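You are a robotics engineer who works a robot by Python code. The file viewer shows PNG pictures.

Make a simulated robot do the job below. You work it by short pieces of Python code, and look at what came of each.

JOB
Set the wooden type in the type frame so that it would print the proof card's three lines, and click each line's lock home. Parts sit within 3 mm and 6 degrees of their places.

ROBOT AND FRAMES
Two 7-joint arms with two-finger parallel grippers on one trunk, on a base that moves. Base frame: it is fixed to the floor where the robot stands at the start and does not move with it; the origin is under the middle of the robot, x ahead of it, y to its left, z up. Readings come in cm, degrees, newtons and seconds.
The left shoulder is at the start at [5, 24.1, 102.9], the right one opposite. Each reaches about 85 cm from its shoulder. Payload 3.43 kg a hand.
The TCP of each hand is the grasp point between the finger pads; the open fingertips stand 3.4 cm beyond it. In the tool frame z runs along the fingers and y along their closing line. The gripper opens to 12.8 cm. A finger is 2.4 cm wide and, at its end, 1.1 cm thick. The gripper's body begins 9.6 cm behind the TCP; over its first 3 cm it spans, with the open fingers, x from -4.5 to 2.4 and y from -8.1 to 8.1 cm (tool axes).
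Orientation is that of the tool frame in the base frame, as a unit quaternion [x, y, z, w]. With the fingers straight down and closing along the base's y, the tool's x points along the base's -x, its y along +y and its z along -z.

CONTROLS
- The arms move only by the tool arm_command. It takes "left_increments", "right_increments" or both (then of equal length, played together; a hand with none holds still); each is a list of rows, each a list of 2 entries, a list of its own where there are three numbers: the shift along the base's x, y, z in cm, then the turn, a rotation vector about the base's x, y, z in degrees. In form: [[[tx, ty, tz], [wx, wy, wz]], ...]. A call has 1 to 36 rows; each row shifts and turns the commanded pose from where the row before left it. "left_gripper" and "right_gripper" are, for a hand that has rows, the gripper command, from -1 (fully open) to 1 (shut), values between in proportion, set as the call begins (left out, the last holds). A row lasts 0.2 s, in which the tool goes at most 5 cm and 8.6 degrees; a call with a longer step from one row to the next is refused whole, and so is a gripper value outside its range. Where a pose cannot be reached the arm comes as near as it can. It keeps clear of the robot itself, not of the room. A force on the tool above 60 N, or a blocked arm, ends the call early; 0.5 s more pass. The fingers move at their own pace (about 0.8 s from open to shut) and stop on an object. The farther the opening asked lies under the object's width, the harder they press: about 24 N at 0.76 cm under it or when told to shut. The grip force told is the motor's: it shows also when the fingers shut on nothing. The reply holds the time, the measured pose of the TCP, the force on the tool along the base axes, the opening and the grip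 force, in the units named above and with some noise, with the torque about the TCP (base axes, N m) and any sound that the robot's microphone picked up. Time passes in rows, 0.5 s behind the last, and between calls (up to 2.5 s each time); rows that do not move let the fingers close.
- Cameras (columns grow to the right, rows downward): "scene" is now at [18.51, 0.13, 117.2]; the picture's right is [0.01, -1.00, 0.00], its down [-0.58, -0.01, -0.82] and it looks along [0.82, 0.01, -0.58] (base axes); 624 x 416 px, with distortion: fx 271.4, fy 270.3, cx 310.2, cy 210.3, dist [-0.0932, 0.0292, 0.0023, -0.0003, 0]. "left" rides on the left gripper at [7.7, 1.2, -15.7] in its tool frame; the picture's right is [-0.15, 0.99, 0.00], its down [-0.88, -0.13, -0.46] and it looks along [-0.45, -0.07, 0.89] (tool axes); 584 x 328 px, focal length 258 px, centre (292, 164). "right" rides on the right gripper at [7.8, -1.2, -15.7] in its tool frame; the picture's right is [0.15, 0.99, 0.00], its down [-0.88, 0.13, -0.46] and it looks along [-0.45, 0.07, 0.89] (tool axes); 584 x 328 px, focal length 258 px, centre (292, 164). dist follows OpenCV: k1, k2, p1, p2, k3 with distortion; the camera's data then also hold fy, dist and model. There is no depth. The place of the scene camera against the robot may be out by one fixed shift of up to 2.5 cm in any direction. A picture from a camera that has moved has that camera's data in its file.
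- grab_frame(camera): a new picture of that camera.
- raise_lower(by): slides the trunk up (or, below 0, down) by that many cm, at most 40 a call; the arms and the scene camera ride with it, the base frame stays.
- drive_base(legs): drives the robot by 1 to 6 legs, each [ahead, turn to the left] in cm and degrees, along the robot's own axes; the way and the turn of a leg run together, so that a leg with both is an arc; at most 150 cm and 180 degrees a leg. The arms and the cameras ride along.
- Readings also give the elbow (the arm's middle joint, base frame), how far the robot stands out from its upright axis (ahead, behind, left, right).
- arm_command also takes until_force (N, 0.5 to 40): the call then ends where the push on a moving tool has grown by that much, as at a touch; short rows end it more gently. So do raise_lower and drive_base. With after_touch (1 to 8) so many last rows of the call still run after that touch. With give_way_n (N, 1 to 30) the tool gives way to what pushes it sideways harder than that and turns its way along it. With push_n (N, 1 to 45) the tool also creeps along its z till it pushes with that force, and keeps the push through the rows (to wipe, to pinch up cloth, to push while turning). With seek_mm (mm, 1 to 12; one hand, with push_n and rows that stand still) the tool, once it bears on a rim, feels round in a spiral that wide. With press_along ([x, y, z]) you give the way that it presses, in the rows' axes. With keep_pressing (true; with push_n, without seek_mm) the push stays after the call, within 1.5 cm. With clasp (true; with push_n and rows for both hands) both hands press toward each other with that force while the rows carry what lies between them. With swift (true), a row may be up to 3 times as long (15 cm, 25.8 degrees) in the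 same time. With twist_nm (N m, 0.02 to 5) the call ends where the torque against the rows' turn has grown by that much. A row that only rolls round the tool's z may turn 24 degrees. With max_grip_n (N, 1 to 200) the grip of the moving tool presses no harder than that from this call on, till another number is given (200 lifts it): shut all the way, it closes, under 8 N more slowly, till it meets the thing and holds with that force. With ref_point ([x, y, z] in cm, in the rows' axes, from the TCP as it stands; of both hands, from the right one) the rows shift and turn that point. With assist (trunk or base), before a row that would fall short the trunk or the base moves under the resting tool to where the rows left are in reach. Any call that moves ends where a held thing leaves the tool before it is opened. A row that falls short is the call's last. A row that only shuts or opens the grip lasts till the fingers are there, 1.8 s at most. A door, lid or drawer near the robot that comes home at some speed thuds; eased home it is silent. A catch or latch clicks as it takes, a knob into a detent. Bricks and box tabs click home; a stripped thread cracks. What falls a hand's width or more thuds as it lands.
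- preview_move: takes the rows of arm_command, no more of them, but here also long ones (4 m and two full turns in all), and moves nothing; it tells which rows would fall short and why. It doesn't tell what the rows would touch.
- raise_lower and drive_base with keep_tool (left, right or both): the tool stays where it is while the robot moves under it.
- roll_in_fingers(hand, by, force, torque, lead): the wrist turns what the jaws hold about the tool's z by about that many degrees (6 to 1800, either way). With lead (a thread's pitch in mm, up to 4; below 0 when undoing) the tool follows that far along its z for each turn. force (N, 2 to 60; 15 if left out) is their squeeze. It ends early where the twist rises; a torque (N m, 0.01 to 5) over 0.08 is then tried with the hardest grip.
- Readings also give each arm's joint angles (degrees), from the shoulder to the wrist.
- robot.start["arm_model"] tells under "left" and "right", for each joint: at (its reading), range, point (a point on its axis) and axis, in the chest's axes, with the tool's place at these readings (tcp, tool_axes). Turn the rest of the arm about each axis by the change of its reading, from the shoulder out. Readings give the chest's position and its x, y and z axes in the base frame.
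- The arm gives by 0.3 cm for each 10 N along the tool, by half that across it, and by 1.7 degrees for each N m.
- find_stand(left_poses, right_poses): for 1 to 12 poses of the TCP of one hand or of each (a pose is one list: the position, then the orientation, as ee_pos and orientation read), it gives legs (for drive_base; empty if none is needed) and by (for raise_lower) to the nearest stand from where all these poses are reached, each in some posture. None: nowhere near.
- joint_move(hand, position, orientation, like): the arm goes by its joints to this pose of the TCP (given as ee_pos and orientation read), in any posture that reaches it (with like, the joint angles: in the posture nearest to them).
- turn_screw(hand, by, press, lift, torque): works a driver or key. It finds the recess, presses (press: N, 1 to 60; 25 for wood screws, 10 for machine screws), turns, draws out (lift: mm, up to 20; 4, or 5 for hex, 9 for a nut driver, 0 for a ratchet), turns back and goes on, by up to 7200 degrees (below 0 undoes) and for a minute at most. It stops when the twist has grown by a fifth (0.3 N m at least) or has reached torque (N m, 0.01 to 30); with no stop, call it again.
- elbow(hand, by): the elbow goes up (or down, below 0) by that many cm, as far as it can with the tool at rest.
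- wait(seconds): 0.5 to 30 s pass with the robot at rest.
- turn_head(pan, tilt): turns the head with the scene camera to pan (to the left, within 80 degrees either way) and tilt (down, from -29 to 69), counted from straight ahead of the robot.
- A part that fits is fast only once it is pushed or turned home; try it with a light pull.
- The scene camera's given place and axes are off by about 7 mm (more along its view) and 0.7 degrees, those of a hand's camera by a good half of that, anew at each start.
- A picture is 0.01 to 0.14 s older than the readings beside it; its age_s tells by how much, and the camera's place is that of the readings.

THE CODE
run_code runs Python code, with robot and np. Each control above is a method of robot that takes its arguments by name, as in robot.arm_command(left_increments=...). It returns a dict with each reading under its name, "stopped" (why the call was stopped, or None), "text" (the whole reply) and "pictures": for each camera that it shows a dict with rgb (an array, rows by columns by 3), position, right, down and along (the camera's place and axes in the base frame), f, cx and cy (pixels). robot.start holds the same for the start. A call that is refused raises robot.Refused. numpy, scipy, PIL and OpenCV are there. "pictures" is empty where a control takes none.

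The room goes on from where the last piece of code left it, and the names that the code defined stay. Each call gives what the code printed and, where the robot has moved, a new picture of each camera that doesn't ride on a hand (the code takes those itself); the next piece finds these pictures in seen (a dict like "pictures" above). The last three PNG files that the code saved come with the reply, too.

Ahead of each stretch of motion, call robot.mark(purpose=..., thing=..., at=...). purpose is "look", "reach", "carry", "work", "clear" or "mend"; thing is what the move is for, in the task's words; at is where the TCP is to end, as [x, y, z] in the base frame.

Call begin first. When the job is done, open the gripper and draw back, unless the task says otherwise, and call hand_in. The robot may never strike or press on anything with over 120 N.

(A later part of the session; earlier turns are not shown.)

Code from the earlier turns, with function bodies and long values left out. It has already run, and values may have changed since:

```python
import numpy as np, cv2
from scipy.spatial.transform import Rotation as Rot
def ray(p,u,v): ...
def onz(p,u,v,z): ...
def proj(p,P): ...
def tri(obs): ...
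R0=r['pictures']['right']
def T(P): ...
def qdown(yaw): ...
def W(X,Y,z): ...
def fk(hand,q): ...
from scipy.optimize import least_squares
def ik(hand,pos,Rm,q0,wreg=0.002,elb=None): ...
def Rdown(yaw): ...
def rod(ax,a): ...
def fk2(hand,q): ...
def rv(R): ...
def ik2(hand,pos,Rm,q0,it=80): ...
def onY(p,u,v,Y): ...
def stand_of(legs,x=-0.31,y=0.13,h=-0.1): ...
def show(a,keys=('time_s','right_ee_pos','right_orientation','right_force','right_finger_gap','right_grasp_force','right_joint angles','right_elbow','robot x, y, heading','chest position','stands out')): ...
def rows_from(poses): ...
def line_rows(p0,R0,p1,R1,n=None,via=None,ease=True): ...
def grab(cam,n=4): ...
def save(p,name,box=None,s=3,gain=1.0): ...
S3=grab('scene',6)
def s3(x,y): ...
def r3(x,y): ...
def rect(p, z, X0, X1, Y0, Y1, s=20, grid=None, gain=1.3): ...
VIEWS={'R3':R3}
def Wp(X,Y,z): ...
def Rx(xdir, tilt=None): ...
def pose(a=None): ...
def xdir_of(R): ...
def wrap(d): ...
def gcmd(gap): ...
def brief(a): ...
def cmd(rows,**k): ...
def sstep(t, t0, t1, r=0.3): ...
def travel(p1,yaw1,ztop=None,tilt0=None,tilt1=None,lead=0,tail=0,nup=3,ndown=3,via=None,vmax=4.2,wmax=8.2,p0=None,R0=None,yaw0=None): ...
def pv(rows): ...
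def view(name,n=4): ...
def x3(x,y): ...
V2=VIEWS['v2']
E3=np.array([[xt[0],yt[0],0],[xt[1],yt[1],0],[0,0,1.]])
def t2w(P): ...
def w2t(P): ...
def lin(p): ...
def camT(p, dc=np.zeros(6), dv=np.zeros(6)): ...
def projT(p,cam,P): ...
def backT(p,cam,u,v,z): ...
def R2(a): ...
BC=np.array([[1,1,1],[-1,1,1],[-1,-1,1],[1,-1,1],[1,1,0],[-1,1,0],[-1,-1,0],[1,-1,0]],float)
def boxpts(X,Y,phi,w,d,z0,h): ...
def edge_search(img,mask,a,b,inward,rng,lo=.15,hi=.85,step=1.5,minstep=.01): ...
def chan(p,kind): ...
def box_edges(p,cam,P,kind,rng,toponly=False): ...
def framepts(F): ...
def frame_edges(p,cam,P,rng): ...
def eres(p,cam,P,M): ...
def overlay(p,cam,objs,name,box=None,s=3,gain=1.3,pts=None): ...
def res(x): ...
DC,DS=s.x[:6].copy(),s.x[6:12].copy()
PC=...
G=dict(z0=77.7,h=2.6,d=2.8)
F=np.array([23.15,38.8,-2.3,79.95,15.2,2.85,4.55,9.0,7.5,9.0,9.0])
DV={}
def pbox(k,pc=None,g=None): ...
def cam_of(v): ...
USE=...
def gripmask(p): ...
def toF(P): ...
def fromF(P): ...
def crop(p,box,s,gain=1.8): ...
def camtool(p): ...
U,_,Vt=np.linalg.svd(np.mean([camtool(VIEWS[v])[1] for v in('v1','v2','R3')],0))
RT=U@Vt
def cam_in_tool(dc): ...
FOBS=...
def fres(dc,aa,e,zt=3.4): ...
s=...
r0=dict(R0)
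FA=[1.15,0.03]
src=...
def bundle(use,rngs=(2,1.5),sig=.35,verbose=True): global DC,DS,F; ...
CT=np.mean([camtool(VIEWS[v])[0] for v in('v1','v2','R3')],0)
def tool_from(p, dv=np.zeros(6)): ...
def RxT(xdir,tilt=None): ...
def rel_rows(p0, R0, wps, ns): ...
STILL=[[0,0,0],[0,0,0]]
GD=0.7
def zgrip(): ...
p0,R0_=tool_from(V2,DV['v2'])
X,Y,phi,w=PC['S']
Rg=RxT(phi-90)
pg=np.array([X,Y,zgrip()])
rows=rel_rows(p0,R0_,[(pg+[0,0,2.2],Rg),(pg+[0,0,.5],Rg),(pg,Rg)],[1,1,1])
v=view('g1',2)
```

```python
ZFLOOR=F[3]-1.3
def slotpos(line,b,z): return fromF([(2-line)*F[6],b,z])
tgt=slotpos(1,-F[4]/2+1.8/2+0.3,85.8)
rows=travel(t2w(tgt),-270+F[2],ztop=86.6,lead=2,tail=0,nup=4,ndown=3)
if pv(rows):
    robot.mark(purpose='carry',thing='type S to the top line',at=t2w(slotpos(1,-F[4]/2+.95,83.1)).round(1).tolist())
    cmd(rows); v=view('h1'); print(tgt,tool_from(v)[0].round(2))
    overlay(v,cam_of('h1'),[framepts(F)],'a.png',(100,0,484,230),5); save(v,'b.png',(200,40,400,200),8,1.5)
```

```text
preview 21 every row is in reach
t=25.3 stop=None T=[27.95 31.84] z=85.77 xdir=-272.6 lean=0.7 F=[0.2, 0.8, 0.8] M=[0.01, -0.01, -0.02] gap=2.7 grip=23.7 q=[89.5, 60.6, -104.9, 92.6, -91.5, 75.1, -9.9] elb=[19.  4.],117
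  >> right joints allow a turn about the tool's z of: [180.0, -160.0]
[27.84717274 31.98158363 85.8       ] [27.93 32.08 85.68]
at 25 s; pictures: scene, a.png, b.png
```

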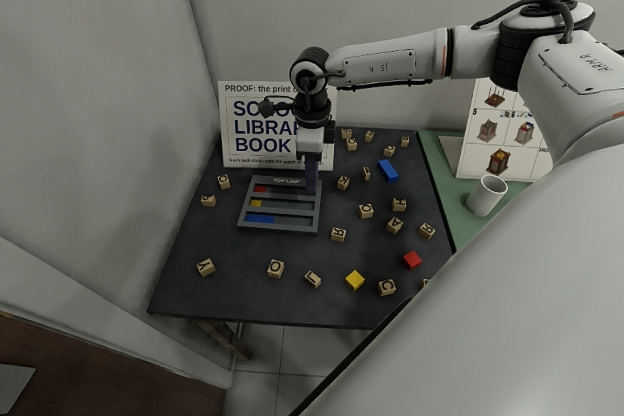

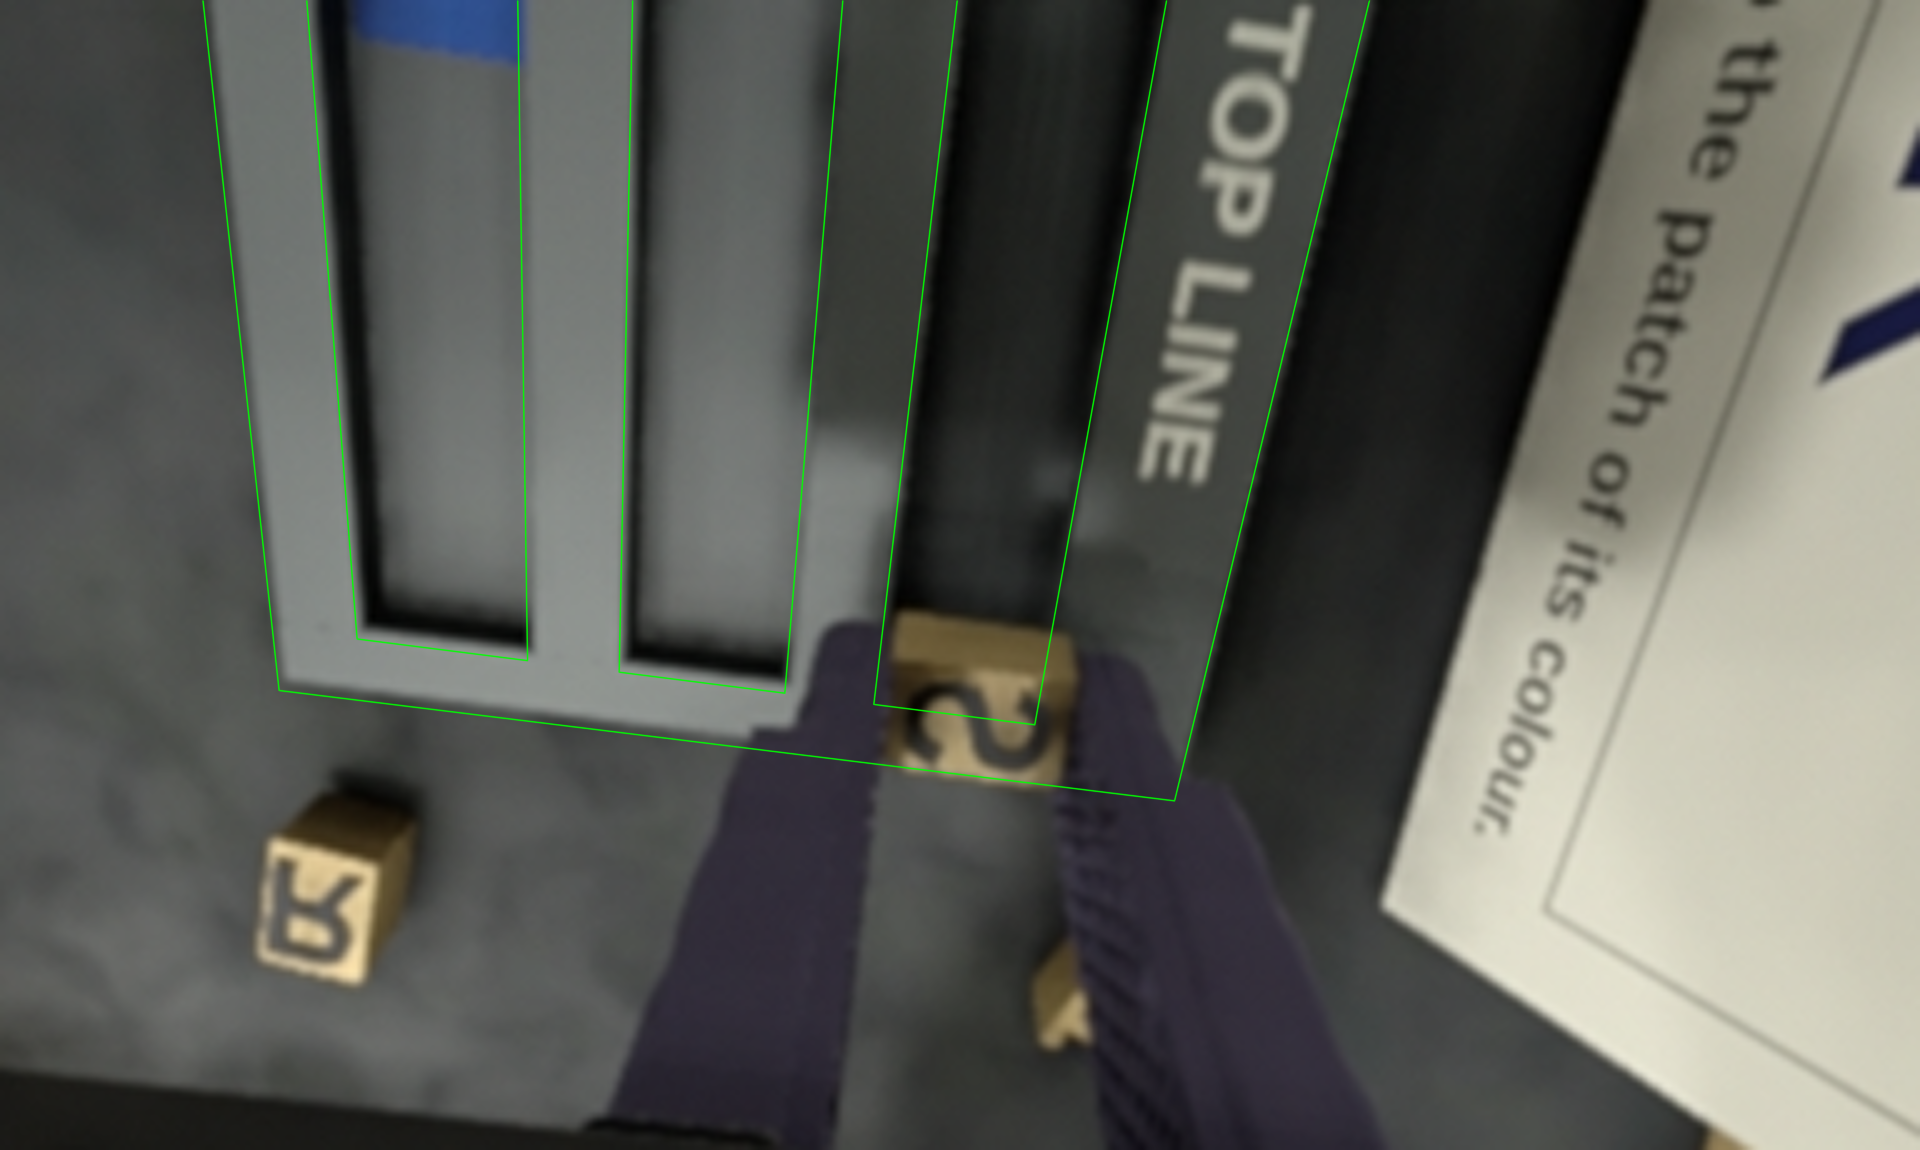

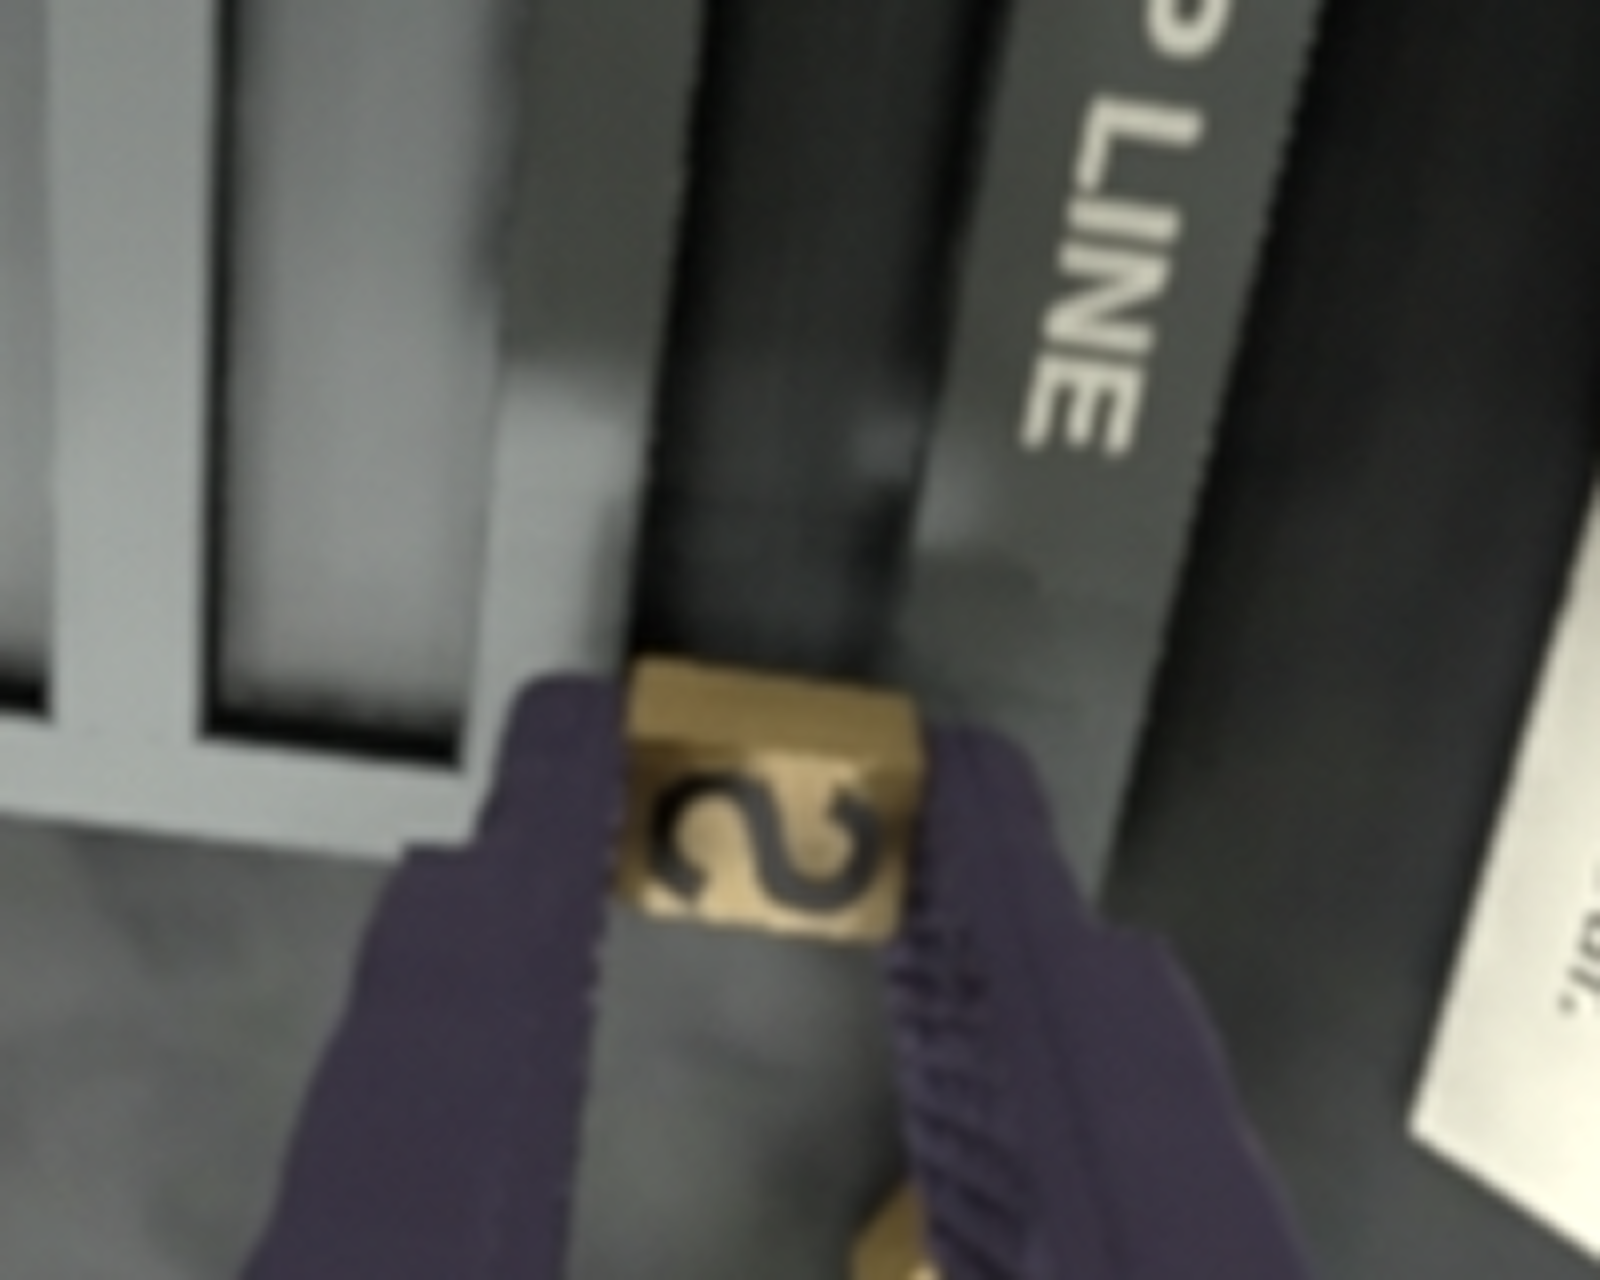

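```python
def fit_view(v,rngs=(4,2.5,1.5),prior=(.15,.15,.12,.2,.2,.2),objs=()):
    p=VIEWS[v]; dv=DV.get(v,np.zeros(6)).copy(); P=framepts(F)
    for rng in rngs:
        cam=camT(p,DC,dv); m=np.array(frame_edges(p,cam,P,rng))
        ms=[(P,m)]+[(pbox(k),np.array(box_edges(p,cam,pbox(k),'wood',rng))) for k in objs]
        def res(x):
            c=camT(p,DC,x); r=np.concatenate([eres(p,c,Q,mm) for Q,mm in ms if len(mm)>3])/max(.3,rng/5)
            return np.r_[r*np.sqrt(np.log1p(r*r+1e-9)/(r*r+1e-9))*.6,x/prior]
        dv=least_squares(res,dv).x
    DV[v]=dv; r=eres(p,camT(p,DC,dv),P,m); print('view',v,dv.round(2),len(m),'med',np.median(np.abs(r)).round(2)); return m
m=fit_view('h1')
USE['h1']=['F','R1']; USE['g0']=['F','S','O1','R1']
M=bundle(USE,rngs=(2,1.5))
H1=VIEWS['h1']
def held_pts(x,w,d=None,h=None):
    # box in the tool frame: x = (x offset, y offset, z of the top face, turn about z, turn about y)
    d=d or G['d']; h=h or G['h']
    B=(BC-[0,0,1])*[d/2,w/2,h]; A=np.array([[0,1,0],[1,0,0],[0,0,-1.]])
    return (B@A.T)@Rot.from_euler('zy',[x[3],x[4]],degrees=True).as_matrix().T+x[:3]
def held_edges(p,P,kind,rng):
    cam=cam_in_tool(DC); uv=projT(p,cam,P); img=chan(p,kind); out=[]; z=np.zeros(img.shape,bool); c=uv.mean(0)
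    for i,j in((4,5),(2,3),(0,1),(1,5),(0,4),(1,2),(3,0)):
        for s,q,nr in edge_search(img,z,uv[i],uv[j],(uv[:4].mean(0) if (i,j)==(0,1) else c)-uv[i],rng,.12,.88,1.2,minstep=.004): out.append((i,j,s,q[0],q[1],nr[0],nr[1]))
    return np.array(out)
def fit_held(p,w,kind='wood',d=None,h=None,x0=None,fitw=True):
    x0=np.array([0,0,3.4-GD,0,0,w]) if x0 is None else np.r_[x0,w]; x=x0.copy(); cam=cam_in_tool(DC)
    for rng in(3,2,1.5):
        m=held_edges(p,held_pts(x[:5],x[5],d,h),kind,rng)
        def res(x):
            r=eres(p,cam,held_pts(x[:5],x[5],d,h),m)/.3
            return np.r_[r*np.sqrt(np.log1p(r*r+1e-9)/(r*r+1e-9))*.5,(x-x0)/[.3,.03,.05,1,1.5,.1 if fitw else .005]]
        x=least_squares(res,x).x
    print('held',x.round(2),len(m),np.median(np.abs(eres(p,cam,held_pts(x[:5],x[5],d,h),m))).round(2)); return x,m
xh,mh=fit_held(H1,1.76)
pt,Rt=tool_from(H1,DV['h1']); Pw=held_pts(xh[:5],xh[5])@Rt.T+pt
print(toF(pt).round(2),toF(Pw).round(2),'line a',F[6],'end b',-F[4]/2)
overlay(H1,cam_of('h1'),[framepts(F),Pw],'a.png',(200,40,400,200),8,1.5,pts=mh[:,3:5]);
```

```text
view h1 [-0.01  0.06 -0.06 -0.19 -0.1  -0.17] 280 med 0.3
DC [-0.22 -0.05  0.29  0.07  0.1   0.17] sd [0.04 0.03 0.08 0.07 0.09 0.13] DS [-0.25 -0.18  0.18  0.17 -0.09 -0.16]
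{'z0': 77.733, 'h': 2.102, 'd': 2.767} [0.1  0.03 0.01]
F [23.69 38.9  -2.4  79.53 15.74  2.94  4.51  8.8   7.4   9.01  9.01] [0.04 0.04 0.15 0.09]
I [35.89 17.78  7.68  1.09]
K [31.51 23.9  63.99  2.08]
L1 [   5.39   30.5  -128.88    1.03]
O1 [  7.03  38.18 -13.12   2.41]
O2 [ 23.04  18.94 -75.07   2.41]
O3 [ 48.14  21.37 100.19   2.87]
R1 [  15.99   25.5  -103.22    1.95]
S [  4.52  44.35 -48.12   1.77]
Y [  6.45  52.51 125.27   1.95]
R3 [-0.03  0.01  0.02 -0.05 -0.06  0.  ] {'F': (159, 0.1), 'S': (12, 0.15), 'O1': (13, 0.23), 'R1': (13, 0.39), 'K': (12, 0.16), 'O2': (15, 0.16), 'I': (19, 0.21), 'Y': (11, 0.07), 'O3': (23, 0.12)}
v1 [ 0.06 -0.01 -0.04 -0.01  0.03  0.  ] {'F': (208, 0.11), 'S': (17, 0.08), 'O1': (19, 0.28), 'R1': (39, 0.18), 'K': (25, 0.16), 'O2': (47, 0.17), 'I': (38, 0.12), 'L1': (12, 0.1)}
v2 [-0.04  0.    0.01  0.03 -0.01 -0.01] {'F': (263, 0.12), 'S': (42, 0.13), 'O1': (49, 0.09), 'R1': (74, 0.1), 'Y': (28, 0.07)}
S3 [-0. -0.  0.  0. -0. -0.] {'F': (148, 0.1), 'S': (19, 0.12), 'O1': (21, 0.19), 'R1': (18, 0.21), 'K': (14, 0.17), 'O2': (19, 0.19), 'L1': (23, 0.21), 'Y': (20, 0.08)}
h1 [-0.    0.04 -0.03 -0.03  0.01 -0.09] {'F': (280, 0.21), 'R1': (36, 0.11)}
g0 [ 0.03 -0.01  0.05  0.03  0.05  0.08] {'F': (214, 0.12), 'S': (65, 0.09), 'O1': (55, 0.15), 'R1': (16, 0.04)}
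held [-0.    0.03  2.71  0.2   0.11  1.78] 96 0.11
[ 4.53 -6.66 85.73] [[ 5.97 -5.81 83.03]
 [ 3.21 -5.79 83.01]
 [ 3.19 -7.57 83.02]
 [ 5.96 -7.59 83.04]
 [ 5.99 -5.83 80.93]
 [ 3.23 -5.8  80.9 ]
 [ 3.21 -7.58 80.92]
 [ 5.98 -7.61 80.94]] line a 4.511675658059322 end b -7.867513915368294
at 25 s; pictures: a.png
```

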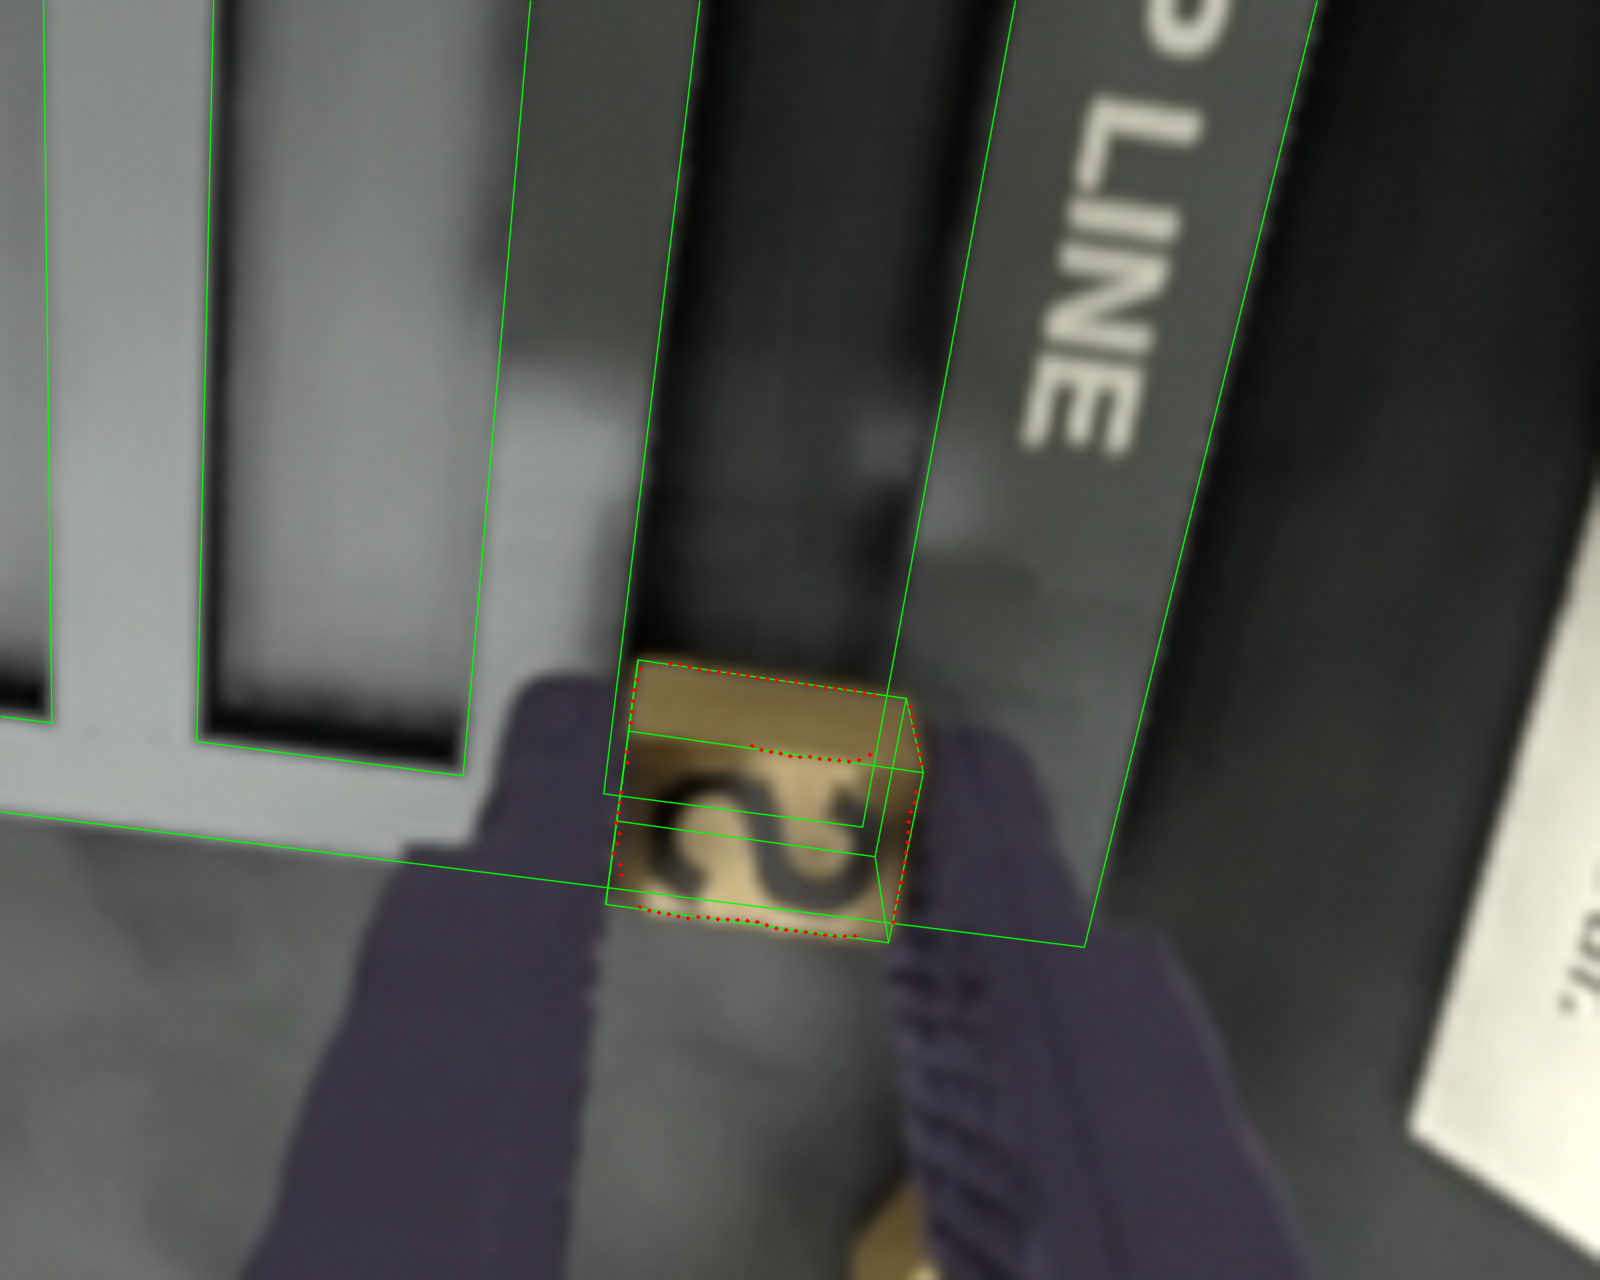

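```python
def edge_report(v,rng=2):
    p=VIEWS[v];cam=cam_of(v);P=framepts(F);m=np.array(frame_edges(p,cam,P,rng)); Pf=toF(P)
    nm={0:'left',1:'near',2:'right',3:'far'}
    for i in range(16):
        mm=m[m[:,0]==i]
        if len(mm)<3: continue
        Q=toF(np.array([backT(p,cam,u,w_,F[3]) for u,w_ in mm[:,3:5]])); ax=1 if i%2==0 else 0
        d=Q[:,ax]-Pf[i,ax]; o=np.argsort(Q[:,1-ax]); parts=[x for x in np.array_split(o,3) if len(x)]
        print(v,['outer','s1','s2','s3'][i//4],nm[i%4],len(mm),f'model {Pf[i,ax]:.2f} meas {np.median(Q[:,ax]):.2f}',[(round(float(np.mean(Q[x,1-ax])),1),round(float(np.median(d[x])),2)) for x in parts])
for v in('h1','v2','v1'): edge_report(v)
```

```text
h1 outer near 33 model -7.40 meas -7.38 [(-6.9, 0.03), (-3.3, 0.02), (-0.2, 0.01)]
h1 outer right 22 model -9.01 meas -8.98 [(-5.9, 0.02), (-3.3, 0.03), (-0.8, 0.02)]
h1 outer far 37 model 8.80 meas 8.79 [(-5.7, -0.01), (-1.5, 0.0), (1.8, -0.0)]
h1 s1 near 29 model 3.04 meas 3.04 [(-4.2, -0.04), (-1.0, -0.0), (1.6, 0.0)]
h1 s1 far 27 model 5.98 meas 5.99 [(-3.4, 0.02), (-0.6, 0.02), (1.8, 0.01)]
h1 s2 near 32 model -1.47 meas -1.50 [(-5.8, -0.03), (-2.2, -0.02), (0.7, -0.03)]
h1 s2 right 14 model -7.87 meas -7.88 [(-0.8, -0.01), (0.1, -0.02), (0.9, -0.01)]
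h1 s2 far 12 model 1.47 meas 1.53 [(-7.0, 0.04), (-5.6, 0.06), (-4.2, 0.07)]
h1 s3 near 30 model -5.98 meas -5.99 [(-6.0, -0.01), (-2.8, -0.01), (-0.0, -0.02)]
h1 s3 right 15 model -7.87 meas -7.89 [(-5.4, -0.02), (-4.5, -0.02), (-3.7, -0.02)]
h1 s3 far 29 model -3.04 meas -3.00 [(-6.0, 0.06), (-2.7, 0.05), (-0.1, 0.04)]
v2 outer near 39 model -7.40 meas -7.41 [(-7.1, -0.01), (-2.9, -0.01), (1.8, -0.02)]
v2 outer right 27 model -9.01 meas -9.01 [(-5.4, 0.0), (-1.4, -0.02), (3.0, -0.01)]
v2 outer far 17 model 8.80 meas 8.80 [(-6.2, 0.03), (-4.0, 0.01), (-1.8, -0.0)]
v2 s1 near 19 model 3.04 meas 3.07 [(-6.6, 0.02), (-4.4, 0.03), (-2.2, 0.03)]
v2 s1 right 9 model -7.87 meas -7.86 [(3.7, 0.01), (4.5, 0.0), (5.3, 0.02)]
v2 s1 far 18 model 5.98 meas 5.95 [(-6.8, -0.02), (-4.6, -0.04), (-2.4, -0.03)]
v2 s2 near 31 model -1.47 meas -1.43 [(-6.1, 0.01), (-2.5, 0.02), (1.3, 0.05)]
v2 s2 right 10 model -7.87 meas -7.86 [(-0.8, 0.02), (0.1, 0.0), (0.9, 0.0)]
v2 s2 far 23 model 1.47 meas 1.45 [(-6.5, -0.01), (-3.8, -0.02), (-1.0, -0.02)]
v2 s3 near 25 model -5.98 meas -5.97 [(-6.4, 0.01), (-3.7, 0.01), (-0.9, 0.01)]
v2 s3 right 11 model -7.87 meas -7.86 [(-5.3, 0.01), (-4.4, 0.01), (-3.6, -0.01)]
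v2 s3 far 34 model -3.04 meas -3.05 [(-5.9, -0.01), (-2.0, -0.0), (2.3, 0.0)]
v1 outer left 7 model 9.01 meas 9.00 [(-6.2, 0.0), (-4.5, -0.03), (-3.0, -0.01)]
v1 outer near 24 model -7.40 meas -7.40 [(-6.9, -0.0), (-2.7, -0.01), (5.2, -0.01)]
v1 outer right 25 model -9.01 meas -9.02 [(-4.7, -0.02), (0.5, -0.02), (5.8, -0.02)]
v1 outer far 19 model 8.80 meas 8.81 [(-6.9, 0.02), (-2.9, 0.02), (2.7, 0.0)]
v1 s1 near 19 model 3.04 meas 3.05 [(-5.8, 0.0), (-2.1, 0.02), (1.6, 0.02)]
v1 s1 right 6 model -7.87 meas -7.83 [(3.7, 0.15), (4.5, 0.04), (5.3, 0.02)]
v1 s1 far 21 model 5.98 meas 5.95 [(-5.8, -0.03), (-1.8, -0.01), (2.6, -0.04)]
v1 s2 near 17 model -1.47 meas -1.46 [(-6.2, -0.01), (-2.9, 0.01), (0.3, 0.01)]
v1 s2 right 7 model -7.87 meas -7.84 [(-0.7, 0.03), (0.2, 0.03), (0.8, 0.02)]
v1 s2 far 19 model 1.47 meas 1.44 [(-5.9, 0.01), (-2.3, -0.03), (1.2, -0.02)]
v1 s3 near 15 model -5.98 meas -6.00 [(-6.5, -0.02), (-3.9, -0.02), (-1.2, -0.02)]
v1 s3 right 7 model -7.87 meas -7.85 [(-5.2, 0.0), (-4.4, 0.02), (-3.7, 0.02)]
v1 s3 far 16 model -3.04 meas -3.06 [(-6.2, -0.01), (-3.2, -0.02), (-0.3, -0.02)]
at 25 s; pictures: none, as the robot has not moved
```

```python
def tool_for(xh,h,line,b,zbot,sgn=1):
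    # TCP pose (table frame) that puts the held box upright with its bottom centre at (line,b,zbot)
    Rb=Rot.from_euler('zy',[xh[3]*0.5,xh[4]*0.5],degrees=True).as_matrix()
    R=RxT(F[2]+90*sgn)@Rb.T; bot=held_pts(xh[:5],xh[5],None,h)[4:].mean(0)
    return slotpos(line,b,zbot)-R@bot,R
bS=-F[4]/2+1.8/2+0.14
pt,Rt=tool_from(H1,DV['h1'])
pr,Rr=tool_for(xh,G['h'],1,bS,F[3])
up=np.array([0,0,1.])
rows=rel_rows(pt,Rt,[(pr+up*.25,Rr),(pr-up*.2,Rr),(pr-up*.95,Rr),(pr-up*1.5,Rr)],[2,3,2,5])
cmd(rows,until_force=3.5)
v=view('p1'); fit_view('p1',rngs=(3,1.5)); pt,Rt=tool_from(v,DV['p1']); xh2,_=fit_held(v,1.78,x0=xh[:5]); Pw=held_pts(xh[:5],xh[5])@Rt.T+pt
print(toF(pt).round(2),toF(Pw)[4:].round(2),'frame top',F[3])
overlay(v,cam_of('p1'),[framepts(F),Pw],'a.png',(200,40,400,200),8,1.5);
```

```text
t=27.3 stop=stopped in row 7 (right hand): the force on the tool changed by as much as was asked; the commanded pose now lies on the row's line, as far along as the tool got T=[27.97 31.84] z=84.11 xdir=-272.5 lean=0.2 F=[0.7, 0.1, -0.2] M=[0.0, -0.01, 0.02] gap=2.7 grip=23.9 q=[87.4, 60.2, -105.0, 91.4, -91.7, 72.9, -10.7] elb=[19.  5.],117
  >> right joints allow a turn about the tool's z of: [180.0, -160.0]
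  >> stopped in row 7 (right hand): the force on the tool changed by as much as was asked; the commanded pose now lies on the row's line, as far along as the tool got
view p1 [-0.01 -0.04  0.06 -0.18  0.02  0.01] 295 med 0.21
held [-0.01  0.04  2.73  0.04 -0.22  1.79] 96 0.14
[ 4.48 -6.66 84.1 ] [[ 5.91 -5.8  79.29]
 [ 3.15 -5.78 79.29]
 [ 3.13 -7.56 79.3 ]
 [ 5.9  -7.58 79.3 ]] frame top 79.52661350116952
at 27 s; pictures: scene, a.png
```

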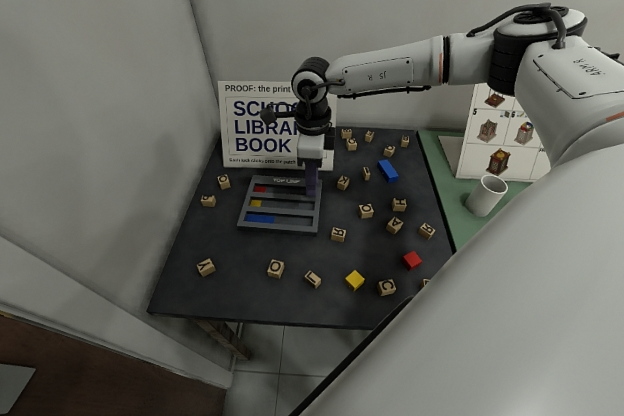

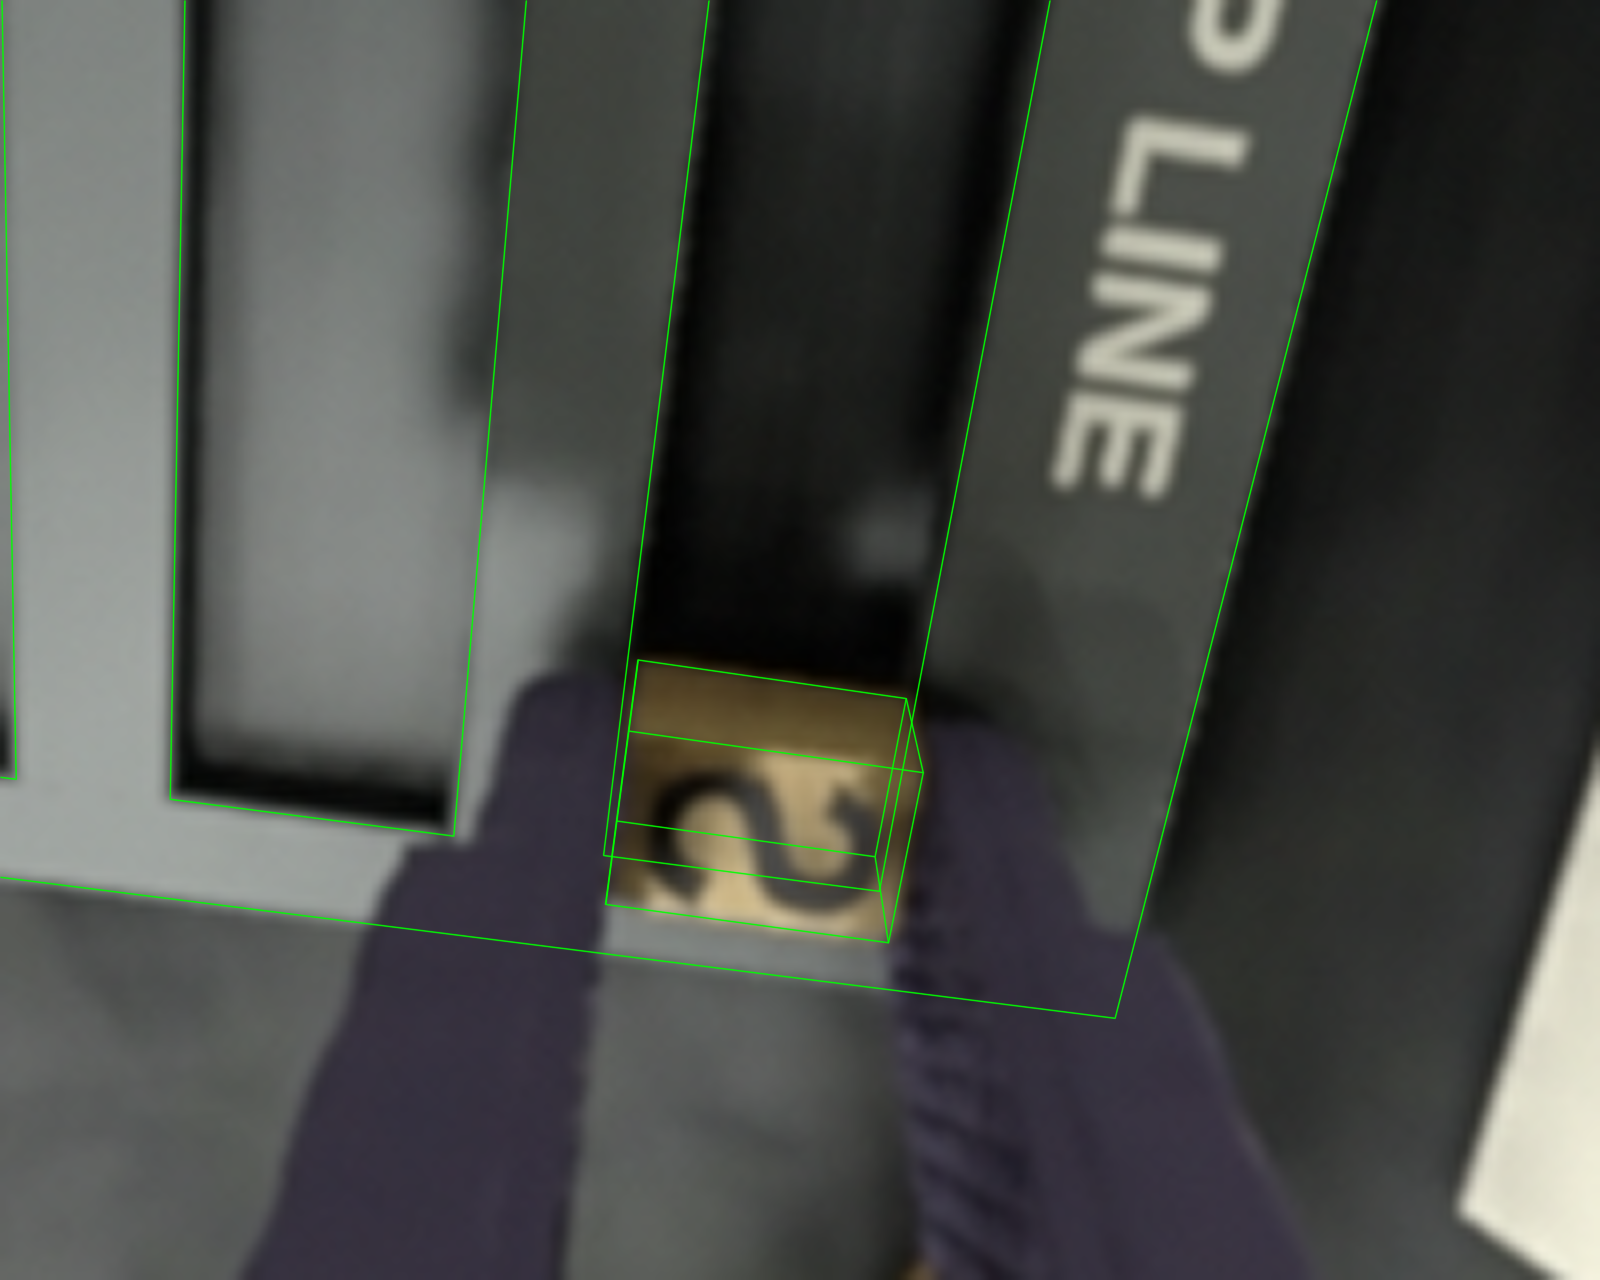

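```python
pr,Rr=tool_for(xh,G['h'],1,bS-0.03,F[3])
rows=rel_rows(pt,Rt,[(pr-up*1.0,Rr),(pr-up*1.55,Rr)],[3,4])
cmd(rows,until_force=5)
v=view('p2'); fit_view('p2',rngs=(3,1.5)); pt,Rt=tool_from(v,DV['p2']); xh2,_=fit_held(v,1.78,x0=xh[:5]); Pw=held_pts(xh[:5],xh[5])@Rt.T+pt
print(toF(pt).round(2),toF(Pw)[4:].round(2),'frame top',F[3])
overlay(v,cam_of('p2'),[framepts(F),Pw],'a.png',(200,40,400,200),8,1.5);
```

```text
t=29.1 stop=stopped in row 7 (right hand): the force on the tool changed by as much as was asked; the commanded pose now lies on the row's line, as far along as the tool got T=[27.85 31.58] z=83.30 xdir=-272.0 lean=0.2 F=[-1.3, -0.2, 0.6] M=[-0.02, 0.02, -0.02] gap=2.7 grip=23.6 q=[86.4, 60.4, -105.1, 91.3, -92.2, 71.9, -11.4] elb=[20.  4.],116
  >> right joints allow a turn about the tool's z of: [180.0, -160.0]
  >> stopped in row 7 (right hand): the force on the tool changed by as much as was asked; the commanded pose now lies on the row's line, as far along as the tool got
view p2 [-0.08 -0.08  0.01 -0.16 -0.06  0.01] 322 med 0.22
held [-0.01  0.04  2.73  0.26 -0.81  1.79] 93 0.15
[ 4.49 -6.96 83.27] [[ 5.9  -6.09 78.46]
 [ 3.14 -6.09 78.46]
 [ 3.14 -7.87 78.47]
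 [ 5.91 -7.87 78.46]] frame top 79.52661350116952
at 29 s; pictures: scene, a.png
```

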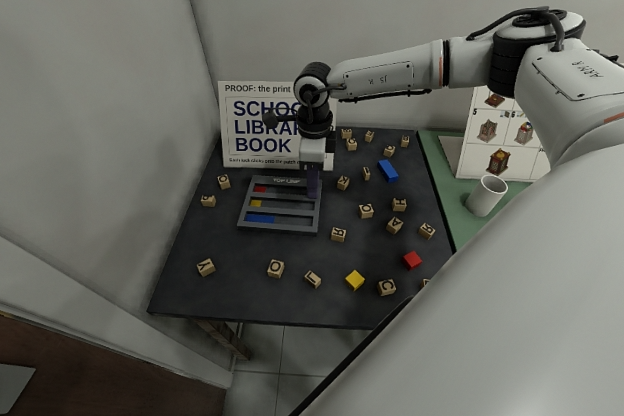

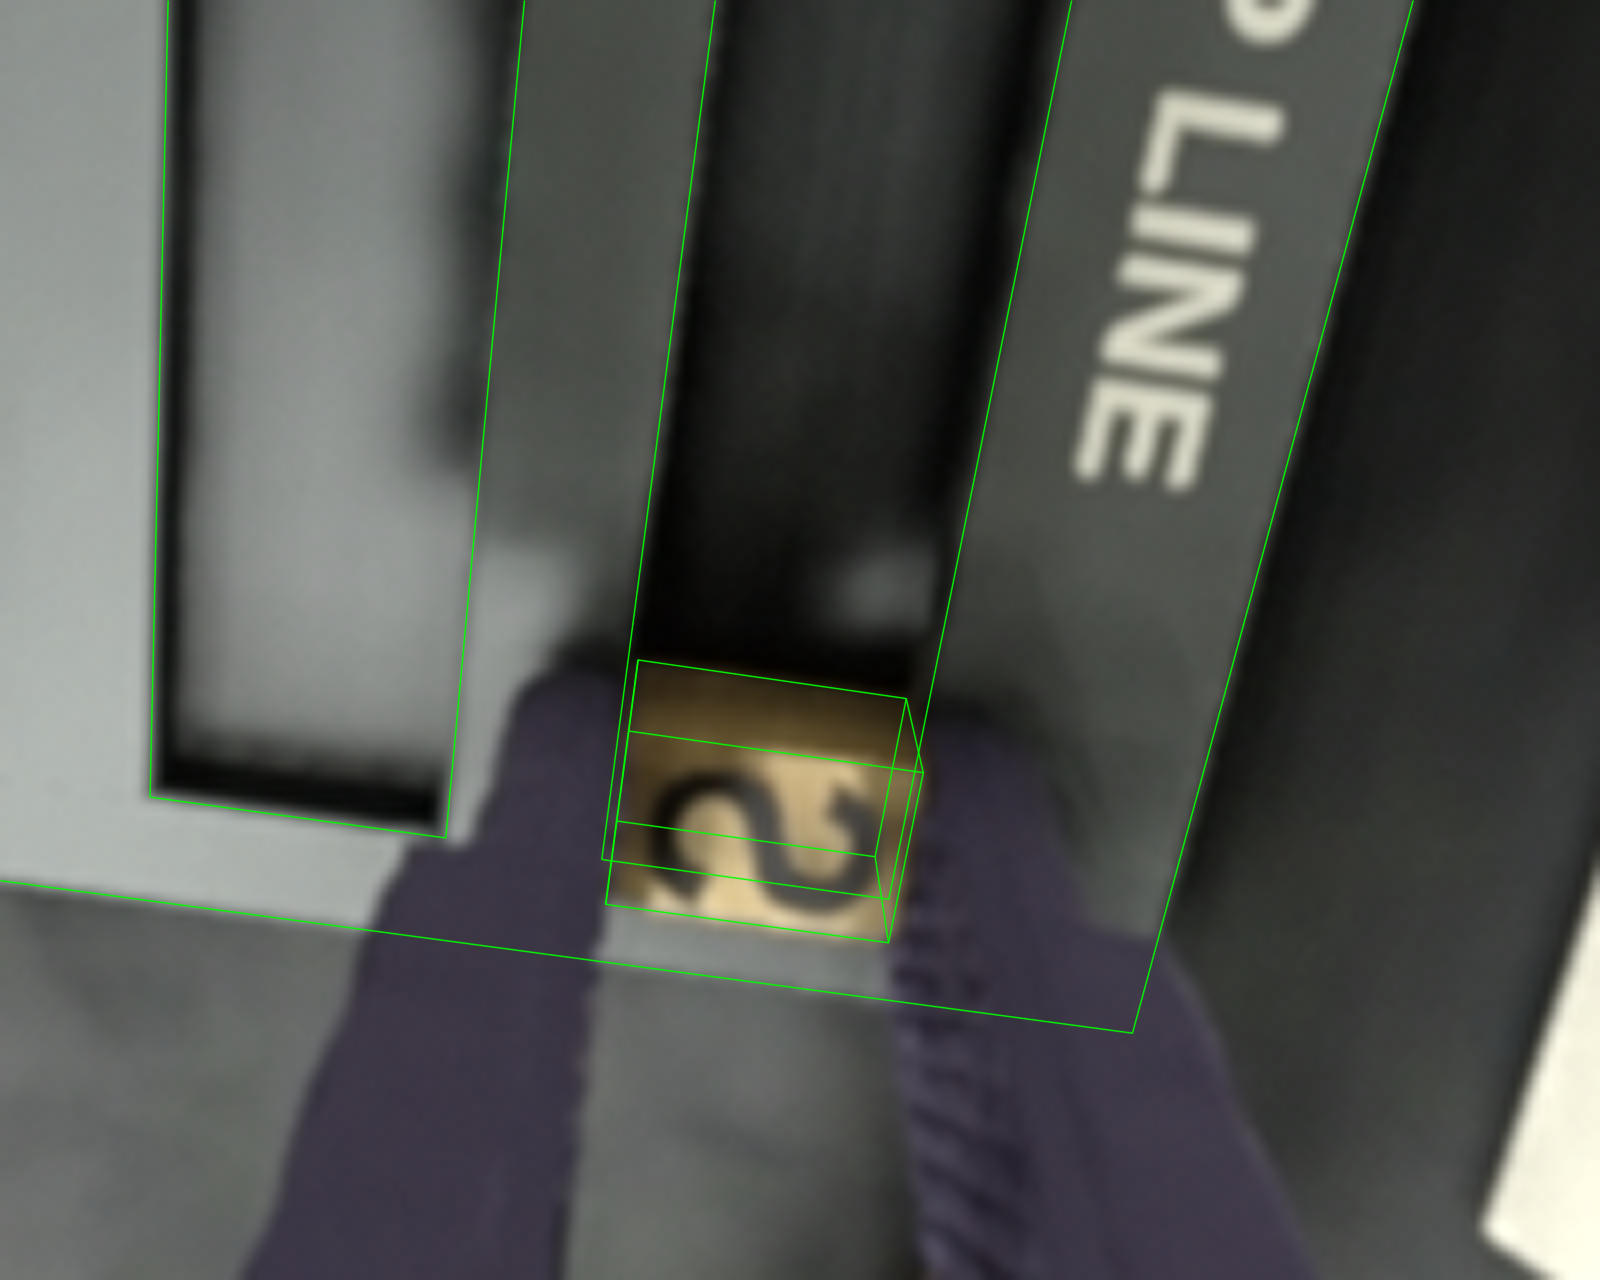

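```python
def release(name):
    p,_=pose(); robot.mark(purpose='clear',thing=name,at=(p+[0,0,2.6]).round(1).tolist())
    return cmd([STILL,[[0,0,.6],[0,0,0]],[[0,0,1.2],[0,0,0]],[[0,0,.8],[0,0,0]]],right_gripper=gcmd(3.5))
release('type S')
v=view('r1'); fit_view('r1',rngs=(3,1.5))
def fit_box(v,pc,kind='wood',g=None,rngs=(5,3.5,2,1.5),fitw=.15,toponly=False,fitz=0,verbose=True):
    g=dict(g or G); p=VIEWS[v]; cam=cam_of(v); x0=np.r_[np.array(pc,float),0]; x=x0.copy()
    B=lambda x:boxpts(x[0],x[1],x[2],x[3],g['d'],g['z0']+x[4],g['h'])
    for rng in rngs:
        m=np.array(box_edges(p,cam,B(x),kind,rng,toponly))
        if len(m)<6: print('few edges',len(m)); return x,m,9
        def res(x):
            r=eres(p,cam,B(x),m)/max(.3,rng/3)
            return np.r_[r*np.sqrt(np.log1p(r*r+1e-9)/(r*r+1e-9))*.6,(x-x0)/[.7,.7,12,fitw if rng<3 else min(fitw,.05),fitz or 1e-3]]
        x=least_squares(res,x).x
    med=np.median(np.abs(eres(p,cam,B(x),m)))
    if verbose: print('fit',x.round(2),len(m),'edges',len(set(map(tuple,m[:,:2]))),'med',med.round(2))
    return x,m,med
c=slotpos(1,-F[4]/2+.9,0); gF=dict(G,z0=F[3]-1.2)
x,m,_=fit_box('r1',[c[0],c[1],F[2],1.78],g=gF,rngs=(2,1.5),fitz=.3,fitw=.01,toponly=True); print(toF([x[0],x[1],0]))
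overlay(v,cam_of('r1'),[framepts(F),boxpts(*x[:4],G['d'],gF['z0']+x[4],G['h'])],'a.png',(200,40,400,200),8,1.5,pts=m[:,3:5])
for k,pc in dict(C=[3.9,15.9,105,2.1],H=[25.3,10.4,88,2.05],A=[19.3,12.2,55,2.2],R2=[17.7,5.2,-130,1.95],L1=[5.1,30.6,-129,1.5],O4=[30.7,55,30,2.4],P=[24.2,57,90,1.8]).items():
    print(k,end=' '); x,m,_=fit_box('S3',pc,rngs=(3,2,1.5),fitw=.15); PC[k]=x[:4]
for k,pc in dict(B1=[51.3,4.6,175,1.85],B2=[53.6,22.4,-83,1.85],O3=[48.3,21.2,100,2.4],D=[46.5,10,-35,2.1],E=[53.2,15.1,-20,1.6]).items():
    print(k,end=' '); x,m,_=fit_box('R3',pc,rngs=(3,2,1.5),fitw=.1); PC[k]=x[:4]
overlay(S3,cam_of('S3'),[pbox(k) for k in PC],'b.png',(180,120,450,310),7);
```

```text
t=30.8 stop=None T=[27.75 31.54] z=85.79 xdir=-272.1 lean=0.6 F=[0.6, -0.6, -0.4] M=[0.03, 0.02, 0.0] gap=3.49 grip=0.1 q=[88.7, 61.9, -103.7, 93.4, -91.2, 74.9, -11.2] elb=[19.  4.],117
  >> right joints allow a turn about the tool's z of: [180.0, -160.0]
view r1 [ 0.   -0.09 -0.01 -0.1  -0.06 -0.04] 287 med 0.2
fit [27.93 31.73 -2.68  1.78  0.  ] 25 edges 2 med 0.08
[ 4.54287237 -6.98180581  0.        ]
C fit [  4.18  16.23 106.32   2.07  -0.  ] 19 edges 5 med 0.12
H fit [25.27 10.72 86.64  1.94 -0.  ] 18 edges 4 med 0.23
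A fit [19.18 12.39 49.46  2.2  -0.  ] 13 edges 4 med 0.2
R2 fit [  18.1     5.38 -131.44    1.83    0.  ] 16 edges 4 med 0.25
L1 fit [   5.19   30.63 -130.47    1.48    0.  ] 18 edges 5 med 0.11
O4 fit [30.8  54.97 28.52  2.37  0.  ] 20 edges 6 med 0.13
P fit [24.13 57.15 90.54  1.69 -0.  ] 22 edges 6 med 0.16
B1 fit [ 50.87   4.79 169.15   1.81  -0.  ] 26 edges 6 med 0.23
B2 fit [ 53.39  22.47 -79.65   1.87  -0.  ] 26 edges 6 med 0.15
O3 fit [47.96 21.31 97.46  2.43 -0.  ] 21 edges 5 med 0.28
D fit [ 45.88  10.16 -32.61   2.1   -0.  ] 24 edges 4 med 0.16
E fit [ 53.89  14.97 -27.07   1.6    0.  ] 13 edges 3 med 0.14
at 31 s; pictures: scene, a.png, b.png
```

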